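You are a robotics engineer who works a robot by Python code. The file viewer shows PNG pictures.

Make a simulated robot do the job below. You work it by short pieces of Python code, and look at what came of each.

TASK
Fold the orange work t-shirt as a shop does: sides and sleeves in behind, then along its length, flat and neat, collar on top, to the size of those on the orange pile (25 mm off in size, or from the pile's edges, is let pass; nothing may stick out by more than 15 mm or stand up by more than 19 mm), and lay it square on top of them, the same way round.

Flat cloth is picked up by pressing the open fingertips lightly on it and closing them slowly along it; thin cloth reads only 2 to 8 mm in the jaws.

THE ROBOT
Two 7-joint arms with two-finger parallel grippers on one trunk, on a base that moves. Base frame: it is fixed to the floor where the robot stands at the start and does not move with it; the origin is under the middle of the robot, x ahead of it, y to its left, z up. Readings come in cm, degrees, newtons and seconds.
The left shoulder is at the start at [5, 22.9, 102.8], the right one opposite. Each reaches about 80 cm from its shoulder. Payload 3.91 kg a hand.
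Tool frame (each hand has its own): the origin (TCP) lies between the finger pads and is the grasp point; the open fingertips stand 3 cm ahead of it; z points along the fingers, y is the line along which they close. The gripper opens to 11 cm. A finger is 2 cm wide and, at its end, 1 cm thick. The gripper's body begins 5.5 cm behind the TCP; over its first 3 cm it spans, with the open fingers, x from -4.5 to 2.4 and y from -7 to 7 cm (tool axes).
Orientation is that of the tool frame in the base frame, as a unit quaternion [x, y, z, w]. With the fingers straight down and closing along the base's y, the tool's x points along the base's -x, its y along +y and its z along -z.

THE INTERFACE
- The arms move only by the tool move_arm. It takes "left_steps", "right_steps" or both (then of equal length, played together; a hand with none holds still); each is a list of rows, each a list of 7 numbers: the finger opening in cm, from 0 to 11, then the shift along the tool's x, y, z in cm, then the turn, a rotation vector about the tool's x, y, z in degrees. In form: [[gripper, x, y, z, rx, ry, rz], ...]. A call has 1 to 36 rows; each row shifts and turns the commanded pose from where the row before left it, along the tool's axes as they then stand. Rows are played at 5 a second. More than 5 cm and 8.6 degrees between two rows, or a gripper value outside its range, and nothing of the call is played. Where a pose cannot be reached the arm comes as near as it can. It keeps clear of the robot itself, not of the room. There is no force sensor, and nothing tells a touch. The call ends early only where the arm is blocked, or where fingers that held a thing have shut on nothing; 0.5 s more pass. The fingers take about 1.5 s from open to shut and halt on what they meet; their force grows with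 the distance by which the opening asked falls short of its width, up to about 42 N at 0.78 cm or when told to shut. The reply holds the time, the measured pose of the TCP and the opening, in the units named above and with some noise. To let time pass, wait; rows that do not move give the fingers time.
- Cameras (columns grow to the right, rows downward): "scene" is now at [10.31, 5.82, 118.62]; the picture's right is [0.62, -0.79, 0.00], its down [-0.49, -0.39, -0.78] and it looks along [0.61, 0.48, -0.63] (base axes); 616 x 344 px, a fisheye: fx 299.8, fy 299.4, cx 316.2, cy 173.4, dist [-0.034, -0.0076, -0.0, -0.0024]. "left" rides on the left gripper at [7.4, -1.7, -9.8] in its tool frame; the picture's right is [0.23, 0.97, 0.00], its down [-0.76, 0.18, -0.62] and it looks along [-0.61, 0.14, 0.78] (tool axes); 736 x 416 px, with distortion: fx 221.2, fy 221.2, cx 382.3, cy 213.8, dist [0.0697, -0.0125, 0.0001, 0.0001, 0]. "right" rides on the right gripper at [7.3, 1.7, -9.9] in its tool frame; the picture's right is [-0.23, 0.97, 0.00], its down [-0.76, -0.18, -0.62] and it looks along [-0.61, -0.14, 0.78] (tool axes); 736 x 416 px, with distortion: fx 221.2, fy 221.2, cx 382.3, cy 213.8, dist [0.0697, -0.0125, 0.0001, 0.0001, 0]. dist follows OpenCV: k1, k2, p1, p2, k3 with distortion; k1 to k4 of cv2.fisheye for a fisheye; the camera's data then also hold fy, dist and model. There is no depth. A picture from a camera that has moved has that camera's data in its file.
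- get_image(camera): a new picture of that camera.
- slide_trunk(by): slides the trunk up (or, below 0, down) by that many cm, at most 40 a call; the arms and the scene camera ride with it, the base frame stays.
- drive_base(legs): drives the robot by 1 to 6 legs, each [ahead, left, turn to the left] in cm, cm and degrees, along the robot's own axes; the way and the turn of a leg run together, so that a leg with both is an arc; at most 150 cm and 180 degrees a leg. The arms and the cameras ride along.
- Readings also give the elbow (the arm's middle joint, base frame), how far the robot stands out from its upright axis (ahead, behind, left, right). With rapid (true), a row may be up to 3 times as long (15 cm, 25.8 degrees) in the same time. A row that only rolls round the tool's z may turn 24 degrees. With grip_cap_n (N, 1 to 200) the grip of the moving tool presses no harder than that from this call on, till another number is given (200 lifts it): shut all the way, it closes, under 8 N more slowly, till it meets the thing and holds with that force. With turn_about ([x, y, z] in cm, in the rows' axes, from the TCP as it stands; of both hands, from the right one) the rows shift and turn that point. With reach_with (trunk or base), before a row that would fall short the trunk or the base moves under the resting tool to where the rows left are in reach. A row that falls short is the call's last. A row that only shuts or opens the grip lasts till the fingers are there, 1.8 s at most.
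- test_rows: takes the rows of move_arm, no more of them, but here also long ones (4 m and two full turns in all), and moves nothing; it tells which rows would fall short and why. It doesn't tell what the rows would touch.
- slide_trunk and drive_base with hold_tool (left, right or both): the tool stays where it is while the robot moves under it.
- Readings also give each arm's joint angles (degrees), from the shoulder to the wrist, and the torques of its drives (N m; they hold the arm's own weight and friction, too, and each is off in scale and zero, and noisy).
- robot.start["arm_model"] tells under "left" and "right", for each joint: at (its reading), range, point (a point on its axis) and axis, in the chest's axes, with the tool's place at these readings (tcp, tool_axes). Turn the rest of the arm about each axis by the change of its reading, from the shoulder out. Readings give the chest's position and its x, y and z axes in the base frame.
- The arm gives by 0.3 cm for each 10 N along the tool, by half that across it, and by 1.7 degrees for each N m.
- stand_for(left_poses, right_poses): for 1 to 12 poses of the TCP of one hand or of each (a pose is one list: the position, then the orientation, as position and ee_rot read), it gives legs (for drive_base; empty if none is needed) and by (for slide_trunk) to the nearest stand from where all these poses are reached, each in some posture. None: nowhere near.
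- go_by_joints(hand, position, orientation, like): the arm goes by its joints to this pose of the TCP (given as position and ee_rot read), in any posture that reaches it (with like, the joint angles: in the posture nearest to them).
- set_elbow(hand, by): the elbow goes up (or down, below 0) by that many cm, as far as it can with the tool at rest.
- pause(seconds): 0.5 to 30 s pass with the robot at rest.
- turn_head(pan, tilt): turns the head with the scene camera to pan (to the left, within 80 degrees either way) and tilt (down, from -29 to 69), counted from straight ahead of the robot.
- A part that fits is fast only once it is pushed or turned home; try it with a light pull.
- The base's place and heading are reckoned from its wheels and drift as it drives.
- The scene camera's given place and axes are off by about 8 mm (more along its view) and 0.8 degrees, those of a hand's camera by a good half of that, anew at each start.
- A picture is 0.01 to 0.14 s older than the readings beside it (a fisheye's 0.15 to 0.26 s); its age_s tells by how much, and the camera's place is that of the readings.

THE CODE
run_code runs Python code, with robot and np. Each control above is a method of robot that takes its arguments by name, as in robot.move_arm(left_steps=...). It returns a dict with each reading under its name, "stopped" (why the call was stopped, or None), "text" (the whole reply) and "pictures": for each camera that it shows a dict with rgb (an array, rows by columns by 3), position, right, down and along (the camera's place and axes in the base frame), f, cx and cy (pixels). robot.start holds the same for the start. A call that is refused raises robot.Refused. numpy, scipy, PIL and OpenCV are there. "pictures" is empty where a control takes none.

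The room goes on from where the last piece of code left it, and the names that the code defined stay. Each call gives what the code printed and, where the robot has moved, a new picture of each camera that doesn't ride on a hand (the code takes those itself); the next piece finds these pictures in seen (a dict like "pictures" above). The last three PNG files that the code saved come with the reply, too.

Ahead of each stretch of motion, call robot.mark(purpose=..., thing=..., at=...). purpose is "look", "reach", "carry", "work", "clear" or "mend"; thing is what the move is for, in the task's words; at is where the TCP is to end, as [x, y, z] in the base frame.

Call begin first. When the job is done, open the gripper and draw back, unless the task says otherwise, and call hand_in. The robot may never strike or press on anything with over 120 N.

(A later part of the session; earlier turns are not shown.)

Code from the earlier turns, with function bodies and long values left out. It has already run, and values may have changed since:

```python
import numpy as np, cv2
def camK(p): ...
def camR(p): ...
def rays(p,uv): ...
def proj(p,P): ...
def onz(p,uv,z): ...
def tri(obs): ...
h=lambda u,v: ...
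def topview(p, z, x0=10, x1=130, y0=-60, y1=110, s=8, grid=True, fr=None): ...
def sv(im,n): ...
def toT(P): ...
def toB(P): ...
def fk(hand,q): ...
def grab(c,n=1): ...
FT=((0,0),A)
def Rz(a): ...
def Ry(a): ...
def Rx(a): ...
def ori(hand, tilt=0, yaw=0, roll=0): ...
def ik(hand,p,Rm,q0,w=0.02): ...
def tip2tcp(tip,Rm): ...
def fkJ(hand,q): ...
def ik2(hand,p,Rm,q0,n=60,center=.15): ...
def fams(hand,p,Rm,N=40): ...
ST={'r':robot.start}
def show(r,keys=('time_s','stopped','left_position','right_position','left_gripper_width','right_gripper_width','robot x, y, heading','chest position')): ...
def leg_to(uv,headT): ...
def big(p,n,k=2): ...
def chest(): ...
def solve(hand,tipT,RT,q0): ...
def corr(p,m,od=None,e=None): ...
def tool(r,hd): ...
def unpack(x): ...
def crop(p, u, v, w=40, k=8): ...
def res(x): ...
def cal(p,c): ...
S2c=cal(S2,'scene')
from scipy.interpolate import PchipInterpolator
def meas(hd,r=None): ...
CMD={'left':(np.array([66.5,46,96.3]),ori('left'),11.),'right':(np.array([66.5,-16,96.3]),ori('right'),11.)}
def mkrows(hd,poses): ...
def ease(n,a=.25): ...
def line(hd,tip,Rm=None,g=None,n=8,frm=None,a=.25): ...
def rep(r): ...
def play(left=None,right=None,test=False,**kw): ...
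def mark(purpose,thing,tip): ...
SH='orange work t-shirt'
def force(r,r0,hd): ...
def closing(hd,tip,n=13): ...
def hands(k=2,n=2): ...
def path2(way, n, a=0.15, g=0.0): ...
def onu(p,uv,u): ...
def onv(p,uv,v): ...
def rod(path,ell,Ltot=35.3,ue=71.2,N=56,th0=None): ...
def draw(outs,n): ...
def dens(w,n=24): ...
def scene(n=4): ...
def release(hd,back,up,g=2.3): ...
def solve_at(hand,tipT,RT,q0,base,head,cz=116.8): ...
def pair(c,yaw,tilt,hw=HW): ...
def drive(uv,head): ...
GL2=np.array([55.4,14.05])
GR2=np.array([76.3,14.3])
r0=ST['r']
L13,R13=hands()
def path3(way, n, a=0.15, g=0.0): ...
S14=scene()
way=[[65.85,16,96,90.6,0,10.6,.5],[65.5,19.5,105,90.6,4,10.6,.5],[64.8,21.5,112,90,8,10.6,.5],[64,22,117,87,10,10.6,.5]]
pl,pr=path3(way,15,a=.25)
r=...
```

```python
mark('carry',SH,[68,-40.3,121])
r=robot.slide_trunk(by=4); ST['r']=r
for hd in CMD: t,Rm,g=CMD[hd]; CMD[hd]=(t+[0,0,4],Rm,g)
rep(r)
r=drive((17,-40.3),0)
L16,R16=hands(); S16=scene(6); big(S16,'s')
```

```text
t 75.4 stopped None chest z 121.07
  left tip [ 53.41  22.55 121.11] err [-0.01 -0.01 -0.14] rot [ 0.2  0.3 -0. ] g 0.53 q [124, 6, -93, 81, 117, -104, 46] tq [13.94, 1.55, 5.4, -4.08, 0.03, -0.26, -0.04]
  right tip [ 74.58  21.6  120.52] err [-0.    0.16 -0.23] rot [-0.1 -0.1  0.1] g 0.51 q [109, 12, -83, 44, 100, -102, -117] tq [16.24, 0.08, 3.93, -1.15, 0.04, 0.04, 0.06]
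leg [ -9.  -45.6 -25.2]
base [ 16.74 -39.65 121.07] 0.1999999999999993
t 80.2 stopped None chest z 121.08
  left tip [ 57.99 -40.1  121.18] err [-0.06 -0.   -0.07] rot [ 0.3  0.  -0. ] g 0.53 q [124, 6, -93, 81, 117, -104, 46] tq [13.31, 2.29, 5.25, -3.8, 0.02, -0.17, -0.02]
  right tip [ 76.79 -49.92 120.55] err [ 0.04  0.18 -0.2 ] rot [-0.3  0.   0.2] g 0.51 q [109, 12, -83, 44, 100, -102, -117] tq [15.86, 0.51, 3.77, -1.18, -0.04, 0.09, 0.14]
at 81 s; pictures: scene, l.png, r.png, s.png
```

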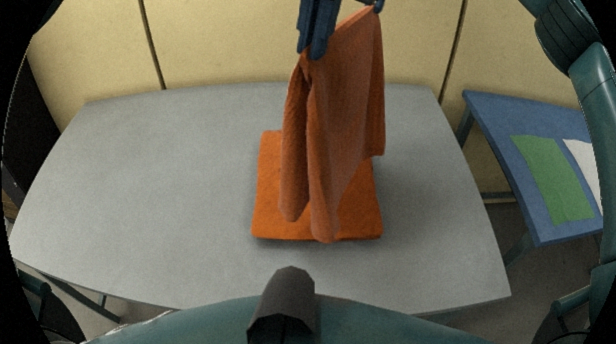

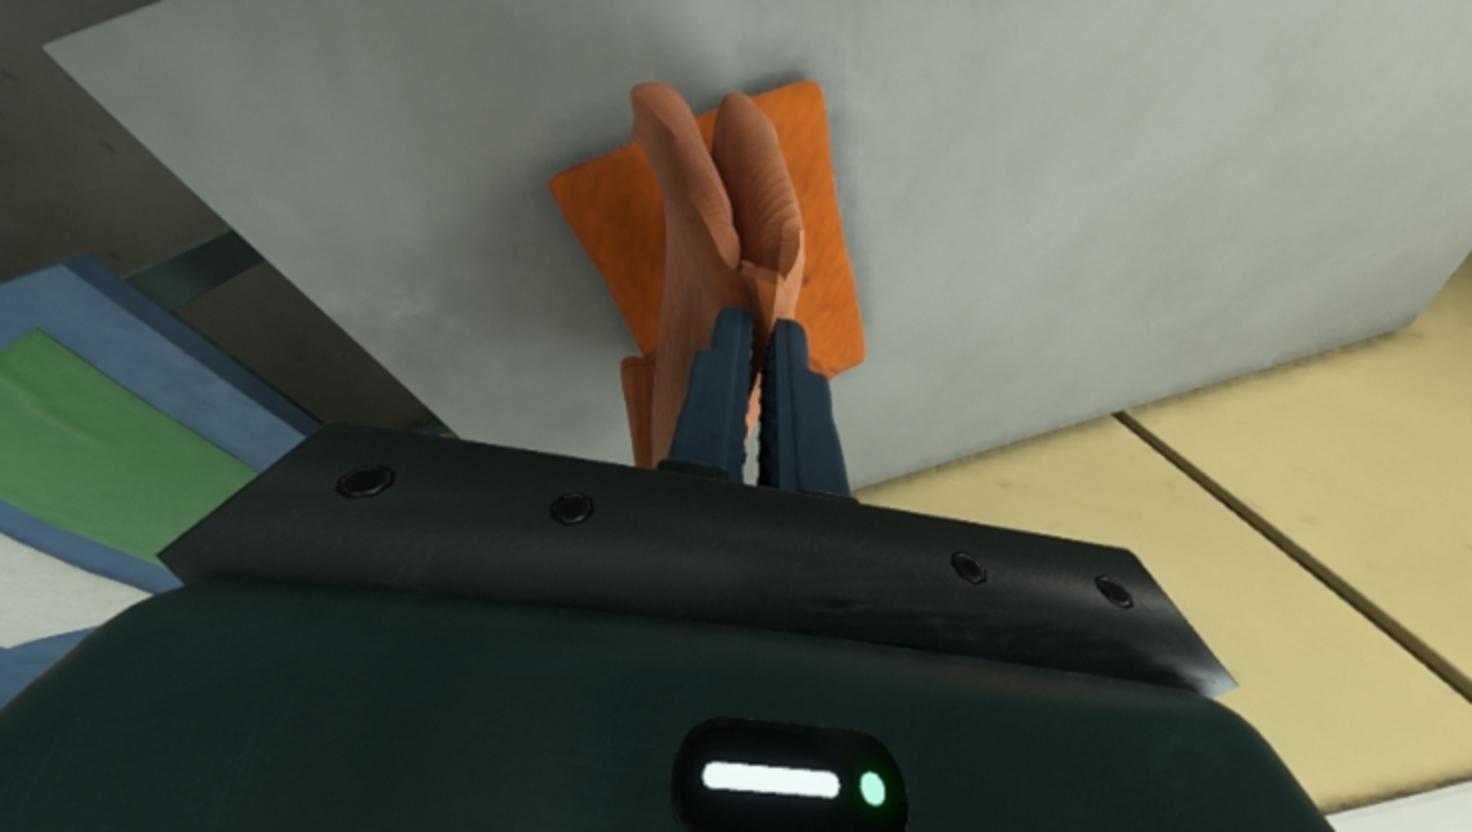

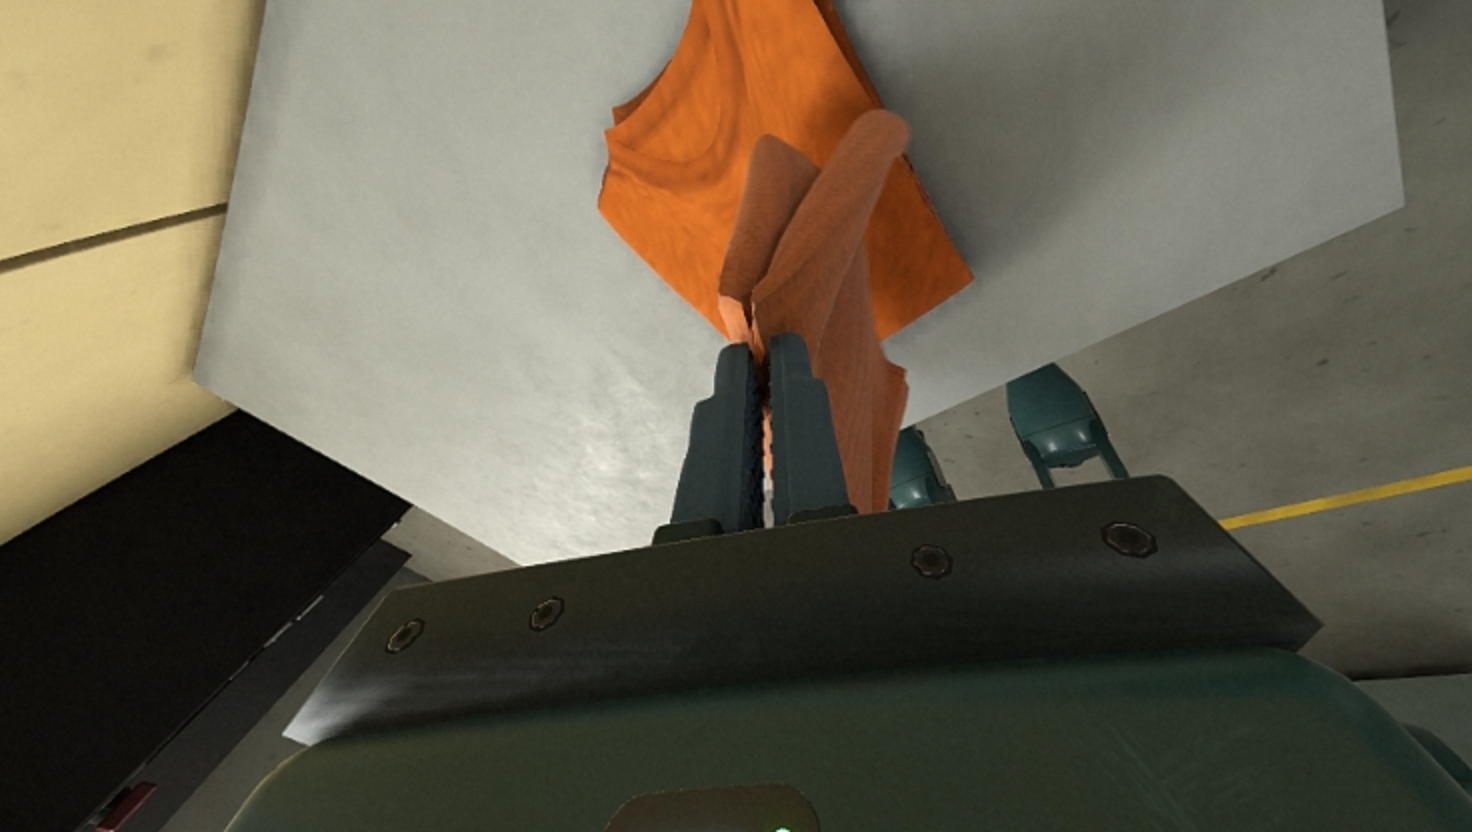

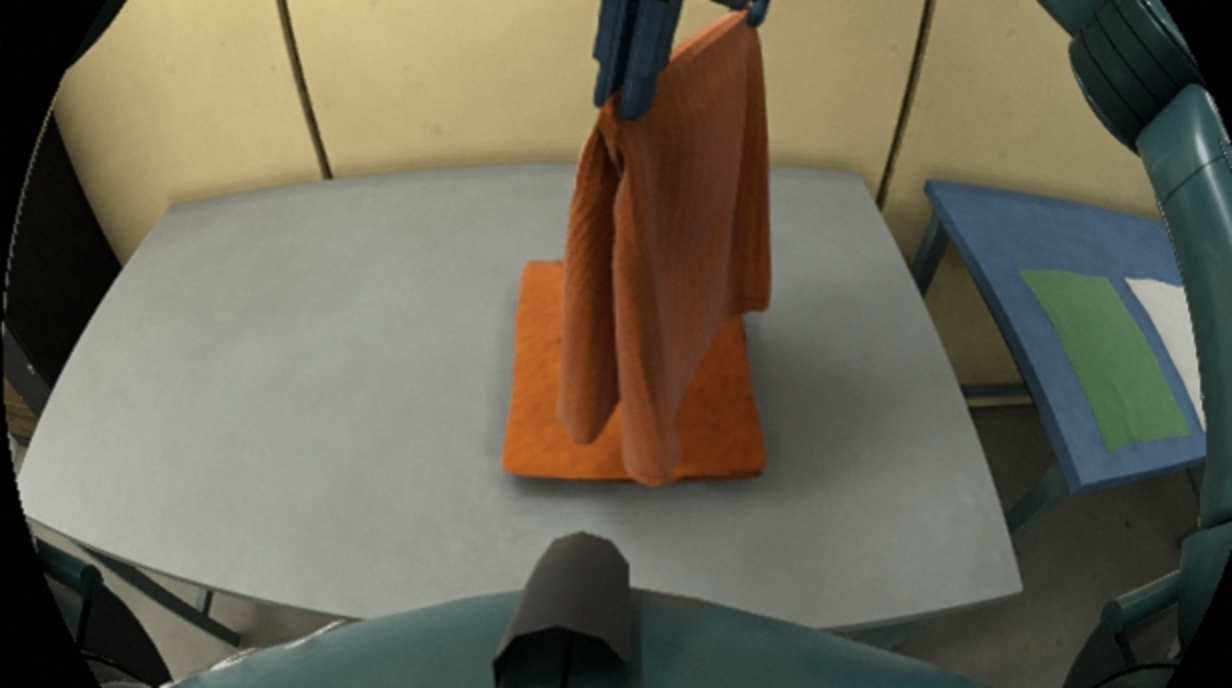

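```python
sv(np.hstack([topview(p,83.2,50,97,-59,-21,s=13,fr=FT) for p in (S16,L16,R16)]),'pile')
for n,o in [('near right',[(S16,h(766,468)),(L16,h(549,184)),(R16,h(974,279))]),('near left',[(S16,h(503,467)),(L16,h(820,82))]),('far left',[(S16,h(526,263)),(L16,h(864,360)),(R16,h(598,208))]),('table corner',[(S16,h(1022,591)),(L16,h(44,46)),(R16,h(1404,205))]),
  ('hem L',[(S16,h(657,486)),(L16,h(645,83))]),('hem R',[(S16,h(769,310)),(L16,h(624,360)),(R16,h(900,115))]),('shoulder L',[(S16,h(586,442)),(L16,h(735,93))])]:
    X_,e_=tri(o); print(n,toT(X_),e_)
```

```text
near right [ 57.66 -54.43  82.88] [0.18, 0.34, 0.5]
near left [ 57.36 -27.75  83.9 ] [0.16, 0.16]
far left [ 88.53 -26.88  83.3 ] [0.33, 0.36, 0.68]
table corner [ 41.02 -83.55  79.78] [0.46, 0.34, 0.79]
hem L [ 53.13 -42.53  88.06] [0.38, 0.38]
hem R [ 75.38 -55.95  87.21] [0.54, 0.72, 0.21]
shoulder L [ 55.06 -36.44  92.42] [0.44, 0.44]
at 81 s; pictures: pile.png
```

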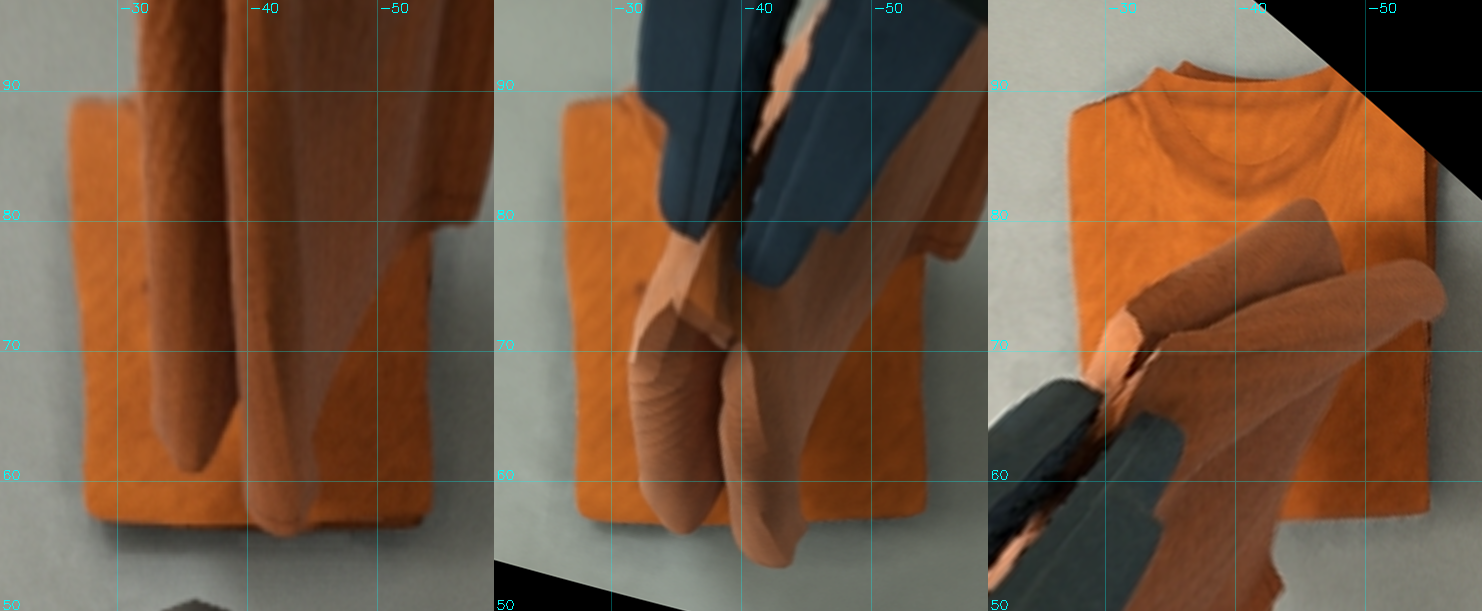

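```python
cl,cr=CMD['left'][0],CMD['right'][0]; c=(cl+cr)/2; yaw=np.degrees(np.arctan2(-(cl-cr)[0],(cl-cr)[1])); print(c,yaw)
VC=-40.6
way=[[*c,yaw,10,10.6,.5],[74,-43,121,36,24,10.6,.5],[85,-41.2,120.8,10,44,10.6,.45],[95.5,VC,119.5,0,58,10.6,.4]]
pl,pr=path3(way,26,a=.25)
r=play(pl,pr,test=True)
if 'every row' in r['text']:
    mark('carry',SH,pl[-1][0]); r=play(pl,pr)
    L17,R17=hands(); S17=scene(6); big(S17,'s')
```

```text
[ 67.4 -45.1 121. ] 61.844321638310575
every row is in reach
t 87.1 stopped None chest z 121.06
  left tip [ 95.39 -30.02 119.58] err [-0.11 -0.02 -0.12] rot [ 0.2  0.2 -0.1] g 0.51 q [106, 9, -105, 47, 68, -49, -38] tq [19.74, 0.69, 4.28, -2.73, -0.58, 0.62, 0.0]
  right tip [ 95.54 -50.92 119.1 ] err [ 0.04  0.28 -0.2 ] rot [-0.1  0.1  0.2] g 0.47 q [101, 12, -93, 49, 59, -52, -42] tq [17.37, 0.97, 4.37, -1.02, -0.74, 0.47, 0.2]
at 88 s; pictures: scene, l.png, r.png, s.png
```

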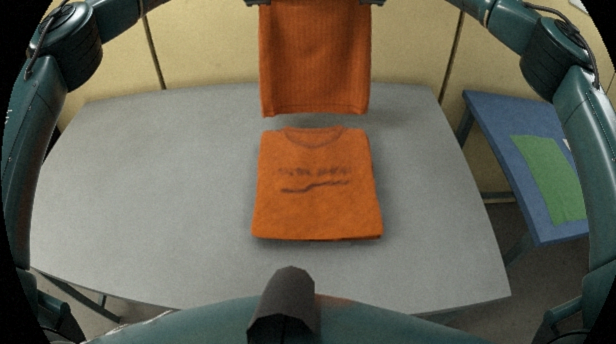

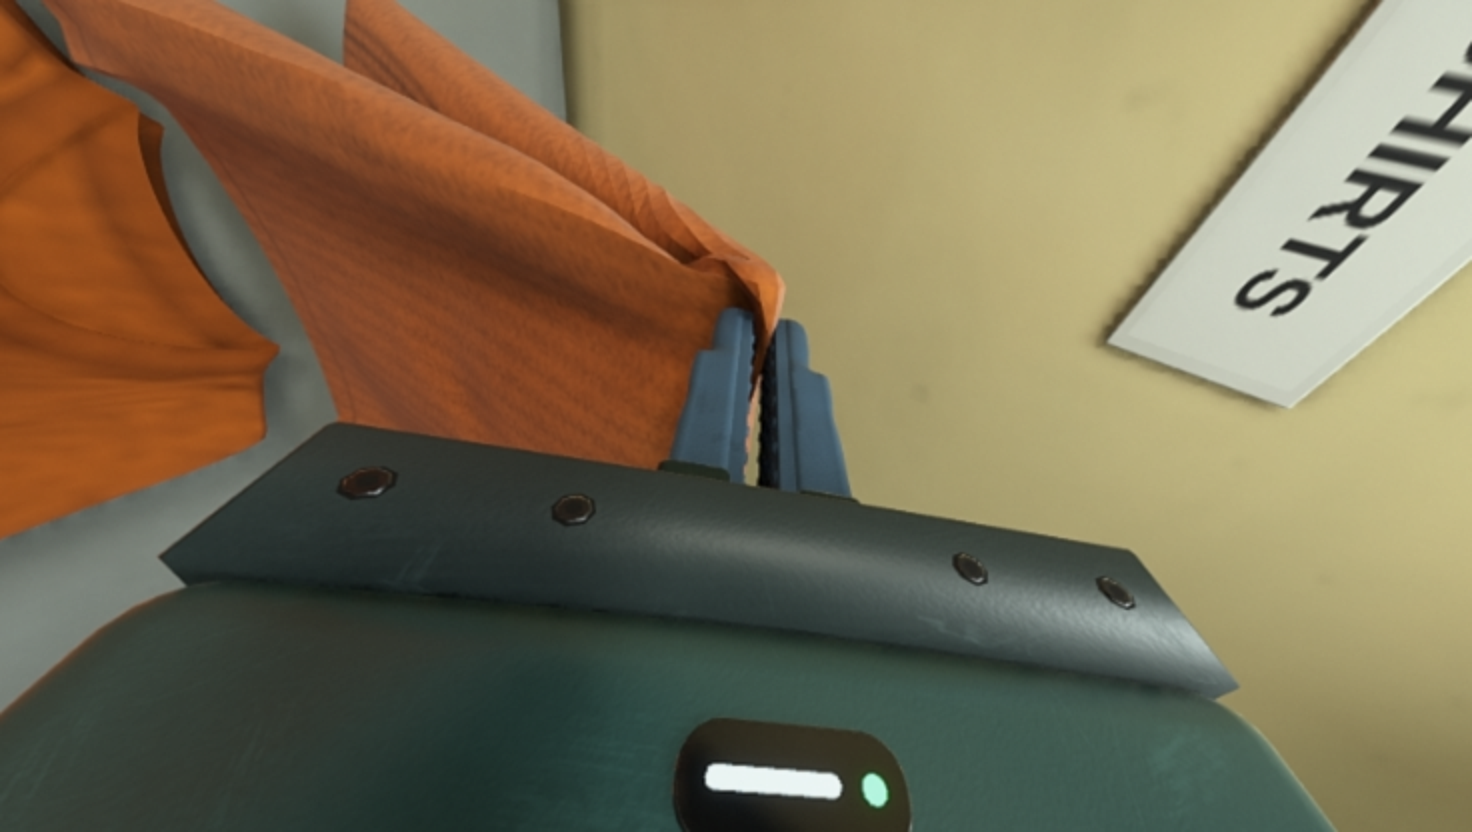

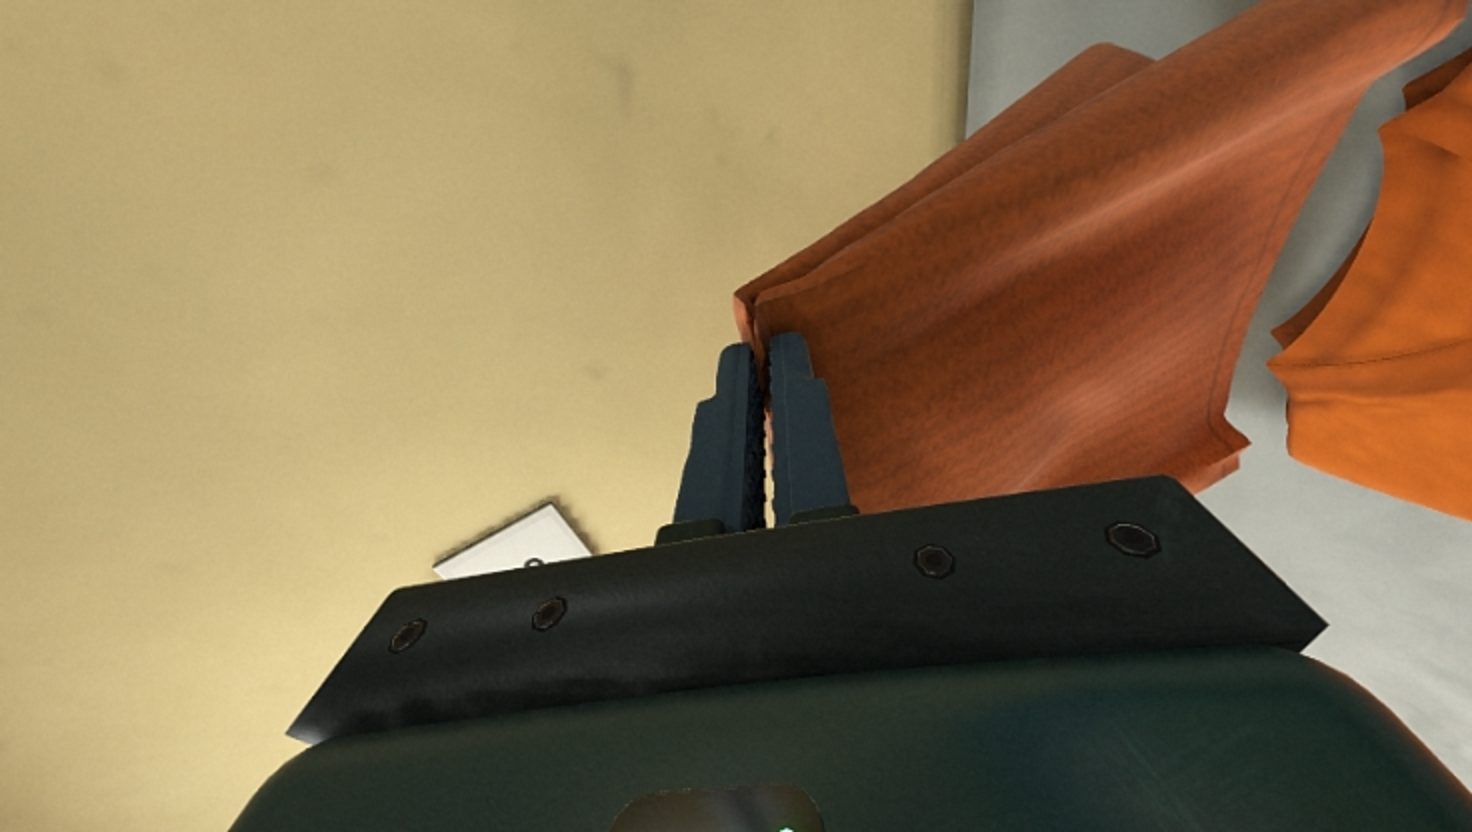

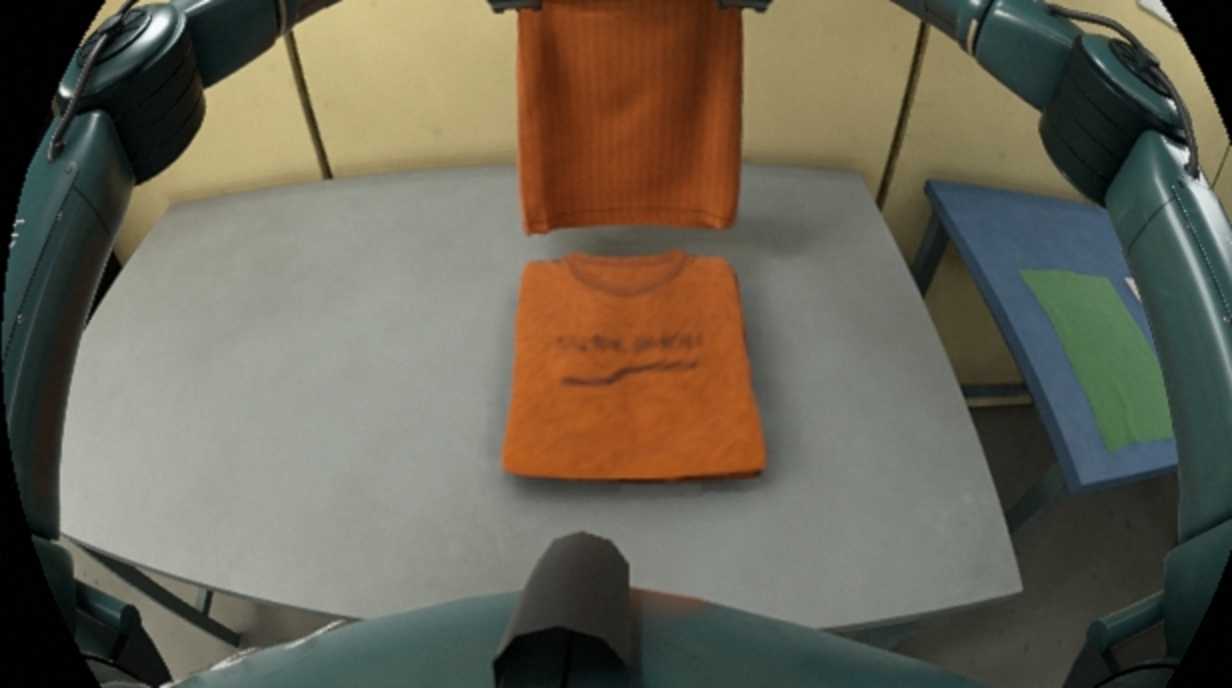

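```python
sv(topview(S17,83.2,50,97,-59,-21,s=20,fr=FT),'pile')
for n,o in [('hem L crease',[(S17,h(547,234)),(L17,h(82,68)),(R17,h(1251,445))]),('hem L edge',[(S17,h(527,235)),(R17,h(1239,468))]),('pile collar L',[(S17,h(570,253)),(L17,h(139,113)),(R17,h(1267,366))]),('pile collar R',[(S17,h(683,251)),(L17,h(279,347)),(R17,h(1379,131))]),('pile far L',[(S17,h(526,263)),(R17,h(1288,455))]),('pile far R',[(S17,h(728,262)),(L17,h(265,437))])]:
    X_,e_=tri(o); print(n,toT(X_),e_)
print(onu(S17,[h(524,230),h(630,226),h(737,222),h(519,100),h(742,100)],93.5))
for a,b,p in [((986,324),(563,381),S2c),((1056,311),(697,364),S2c)]: print(toT(onz(S17,[h(*b)],83.3)),toT(onz(p,[h(*a)],83.3)))
```

```text
hem L crease [ 90.21 -30.15  87.54] [0.57, 0.91, 0.43]
hem L edge [ 89.87 -27.19  87.08] [0.2, 0.2]
pile collar L [ 92.34 -32.85  82.38] [0.7, 0.9, 0.37]
pile collar R [ 93.07 -47.69  82.11] [0.43, 0.67, 0.54]
pile far L [ 88.63 -26.75  83.3 ] [0.19, 0.19]
pile far R [ 90.4  -54.29  82.37] [0.49, 0.49]
[[ 93.5  -25.94  85.35]
 [ 93.5  -40.54  85.71]
 [ 93.5  -55.13  86.55]
 [ 93.5  -27.5  105.22]
 [ 93.5  -53.92 105.06]]
[[ 68.74 -33.15  83.3 ]] [[ 68.22 -32.67  83.3 ]]
[[ 71.09 -48.05  83.3 ]] [[ 71.   -47.34  83.3 ]]
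at 88 s; pictures: pile.png
```

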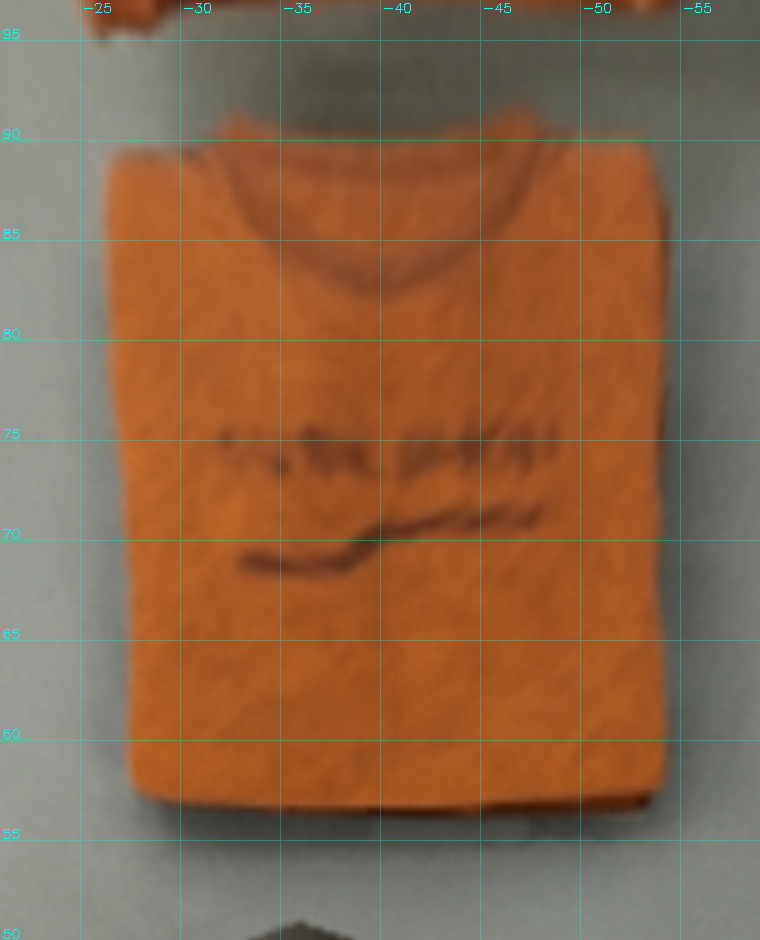

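```python
way=[[95.5,VC,119.5,0,58,10.6,.4],[95.8,-40.5,117.3,.2,58,10.6,.4],[94.6,-40.45,115.2,.5,58,10.6,.4],[91,-40.45,113,.7,58,10.6,.4],[86,-40.5,110,.7,58,10.6,.4],[79,-40.6,104.3,.7,58,10.6,.4],[73,-40.7,98.8,.7,58,10.6,.4]]
pl,pr=path3(way,20,a=.2)
w2=[way[-1],[65,-40.8,91.5,.7,58,10.6,.4],[58.8,-40.9,85.3,.7,58,10.6,.4]]
pl2,pr2=path3(w2,10)
r=play(pl+pl2,pr+pr2,test=True)
if 'every row' in r['text']:
    mark('carry',SH,pl2[-1][0]); r=play(pl,pr)
    L18,R18=hands(); S18=scene(6); big(S18,'s')
```

```text
every row is in reach
t 91.8 stopped None chest z 121.11
  left tip [ 72.76 -30.02  98.89] err [-0.11  0.08 -0.11] rot [ 0.2 -0.2 -0.1] g 0.51 q [98, 28, -119, 114, 24, -73, 20] tq [14.04, -0.77, 5.77, -0.71, -0.71, -0.49, -0.04]
  right tip [ 73.17 -51.14  98.4 ] err [ 0.04  0.16 -0.2 ] rot [-0.4 -0.2  0.4] g 0.47 q [84, 37, -105, 115, 17, -73, 7] tq [11.63, 1.32, 5.83, 0.2, -0.96, -0.3, 0.1]
at 92 s; pictures: scene, l.png, r.png, s.png
```

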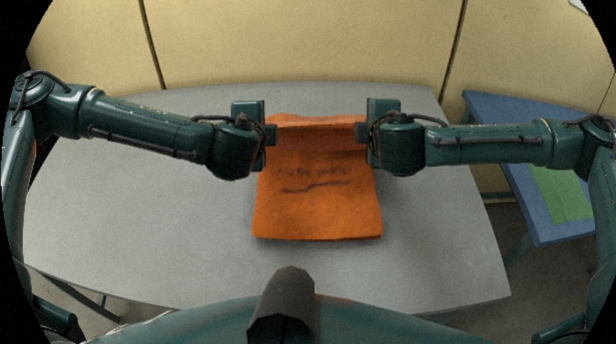

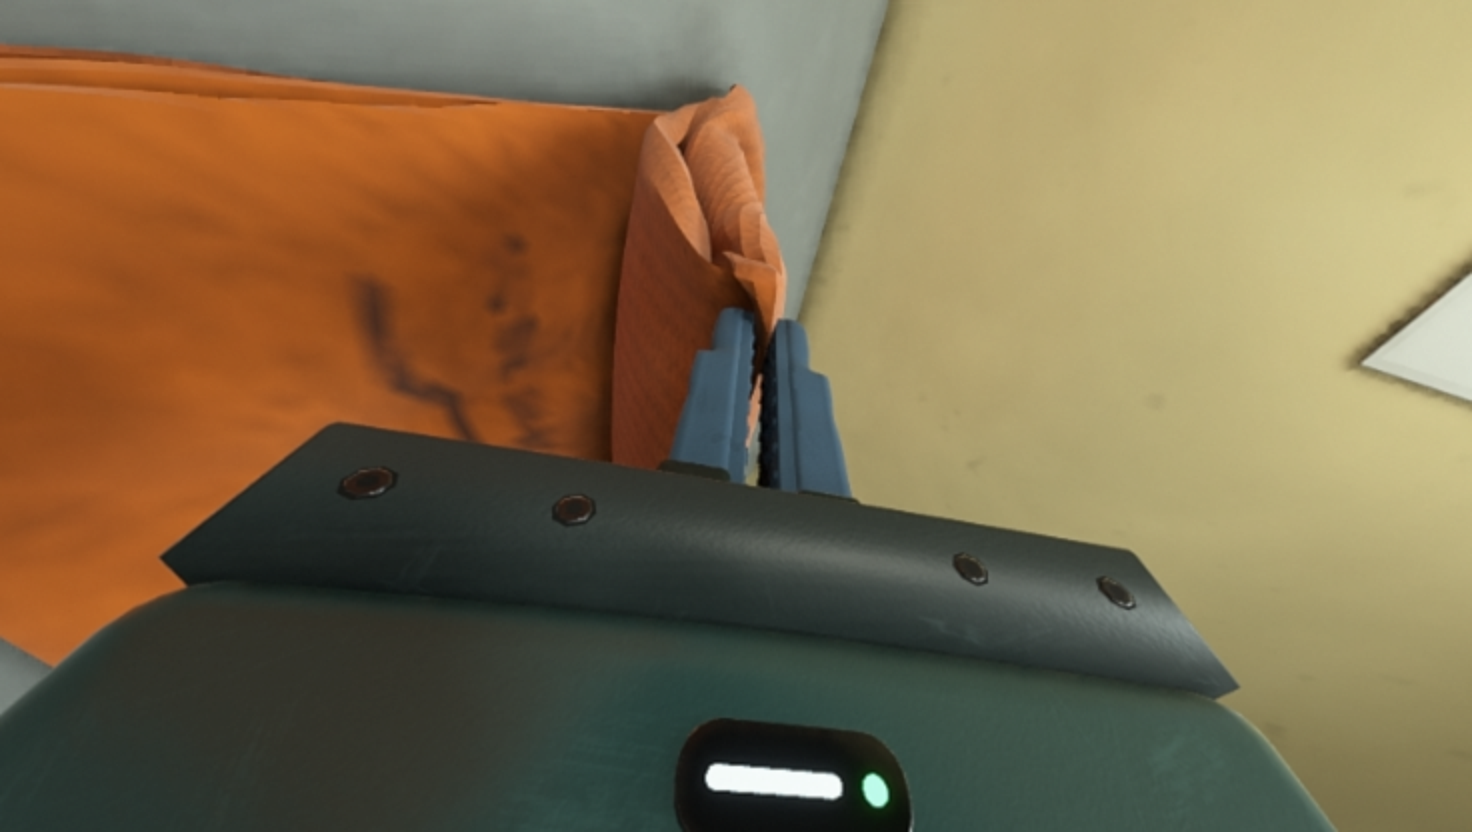

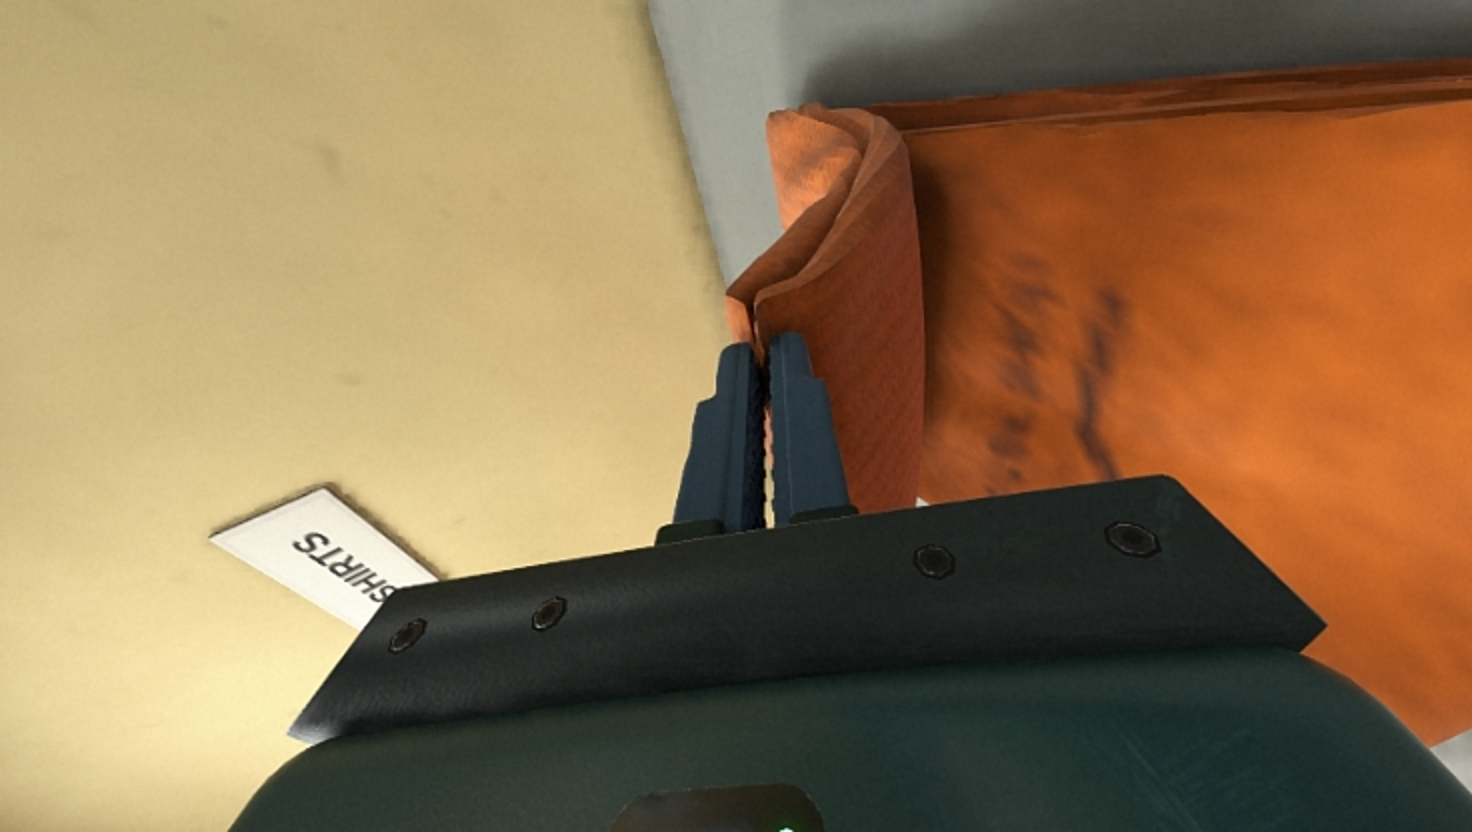

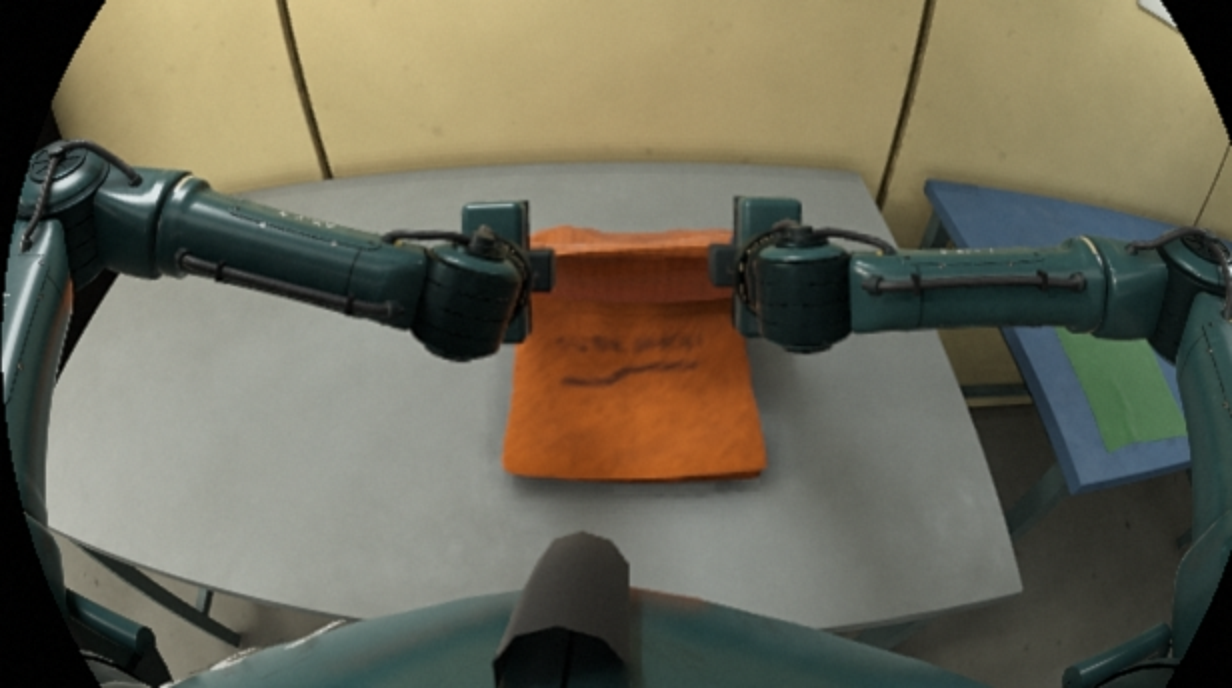

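```python
way=[[73,-40.7,98.8,.7,58,10.6,.4],[66,-40.8,92.3,.7,58,10.6,.4],[61.8,-40.85,88.2,.7,58,10.6,.4]]
pl,pr=path3(way,11,a=.25)
r=play(pl,pr)
L19,R19=hands(); S19=scene(6)
sv(np.hstack([topview(S17,83.2,50,100,-59,-21,s=17,fr=FT),topview(S19,84.8,50,100,-59,-21,s=17,fr=FT)]),'pile')
```

```text
t 95.0 stopped None chest z 121.12
  left tip [ 61.52 -30.11  88.42] err [-0.15  0.14  0.02] rot [ 0.2  0.3 -0.1] g 0.51 q [79, 25, -126, 123, 4, -90, 32] tq [11.49, -0.03, 4.68, 1.38, -0.62, -0.44, -0.05]
  right tip [ 61.97 -51.42  87.81] err [ 0.05  0.03 -0.19] rot [-0.2 -0.2  0.3] g 0.47 q [69, 36, -116, 124, -6, -86, 21] tq [9.05, 1.37, 3.71, 1.79, -0.96, -0.52, 0.16]
at 95 s; pictures: scene, l.png, r.png, pile.png
```

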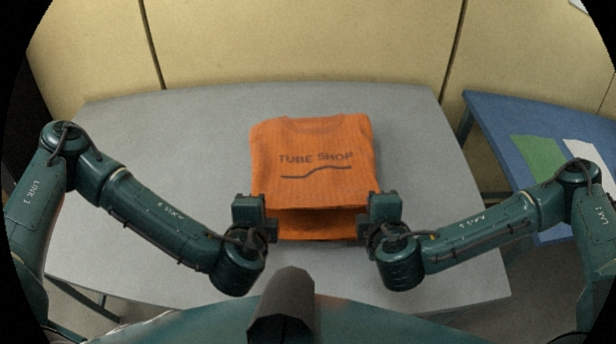

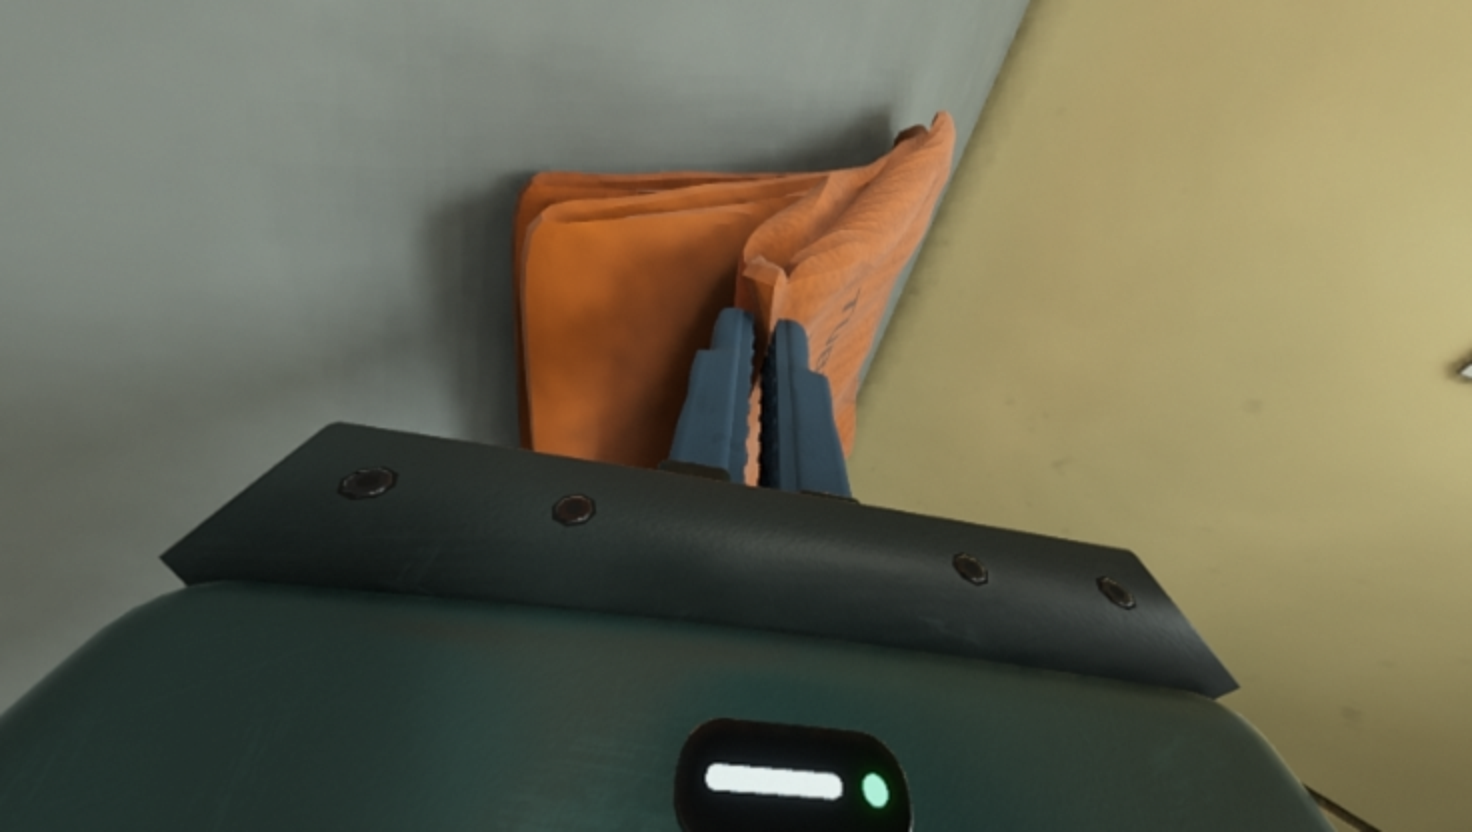

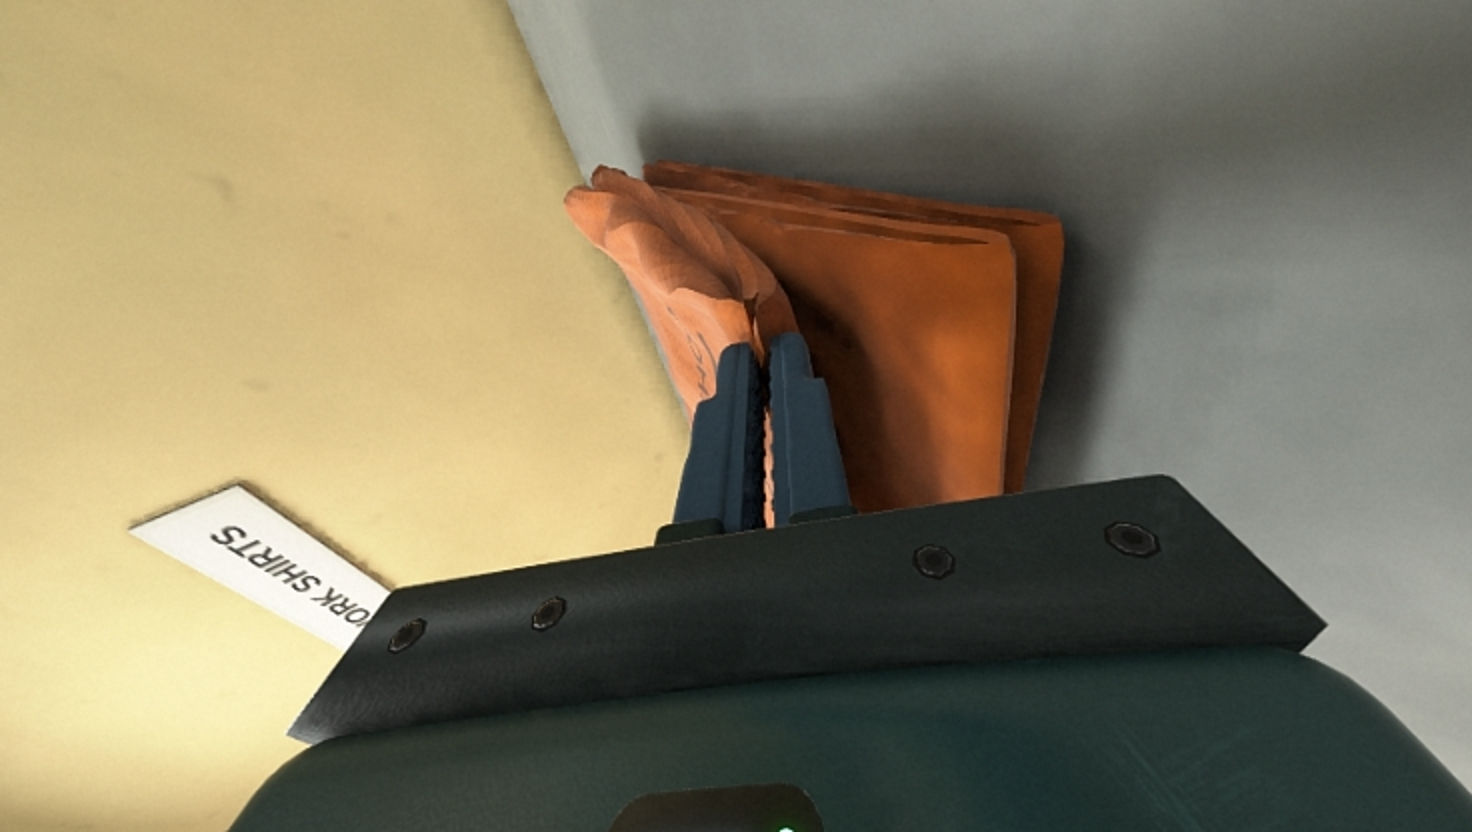

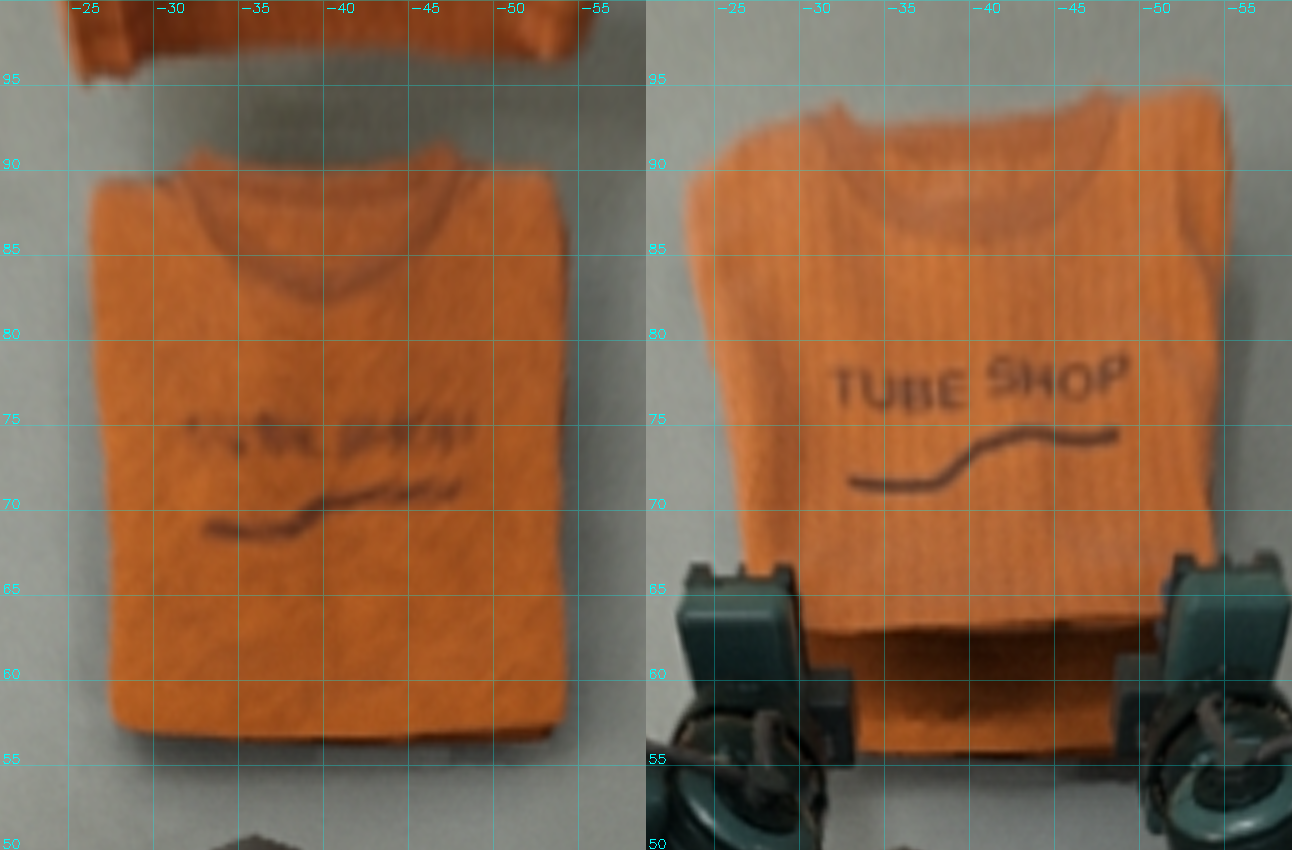

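```python
def crop2(p,u0,u1,v0,v1,k=6,gam=.85):
    im=cv2.resize(p['rgb'],None,fx=k,fy=k,interpolation=cv2.INTER_CUBIC); f=k/2
    c=im[int(v0*f):int(v1*f),int(u0*f):int(u1*f)].copy(); c=np.clip((c/255.)**gam*255,0,255).astype(np.uint8)
    for a in range(int(np.ceil(u0/20)*20),u1,20):
        x=int((a+.5-u0)*f); cv2.line(c,(x,0),(x,8),(0,255,255),1); cv2.putText(c,str(a),(x-12,20),0,.4,(0,255,255),1)
    for a in range(int(np.ceil(v0/20)*20),v1,20):
        y=int((a+.5-v0)*f); cv2.line(c,(0,y),(8,y),(0,255,255),1); cv2.putText(c,str(a),(10,y+4),0,.4,(0,255,255),1)
    return c
S19=scene(12); L19=cal(grab('left',6),'left'); R19=cal(grab('right',6),'right')
sv(crop2(S19,470,790,210,500,7),'a'); sv(crop2(L19,700,990,90,400,7),'b'); sv(crop2(R19,540,830,140,430,7),'c')
```

```text
at 95 s; pictures: a.png, b.png, c.png
```

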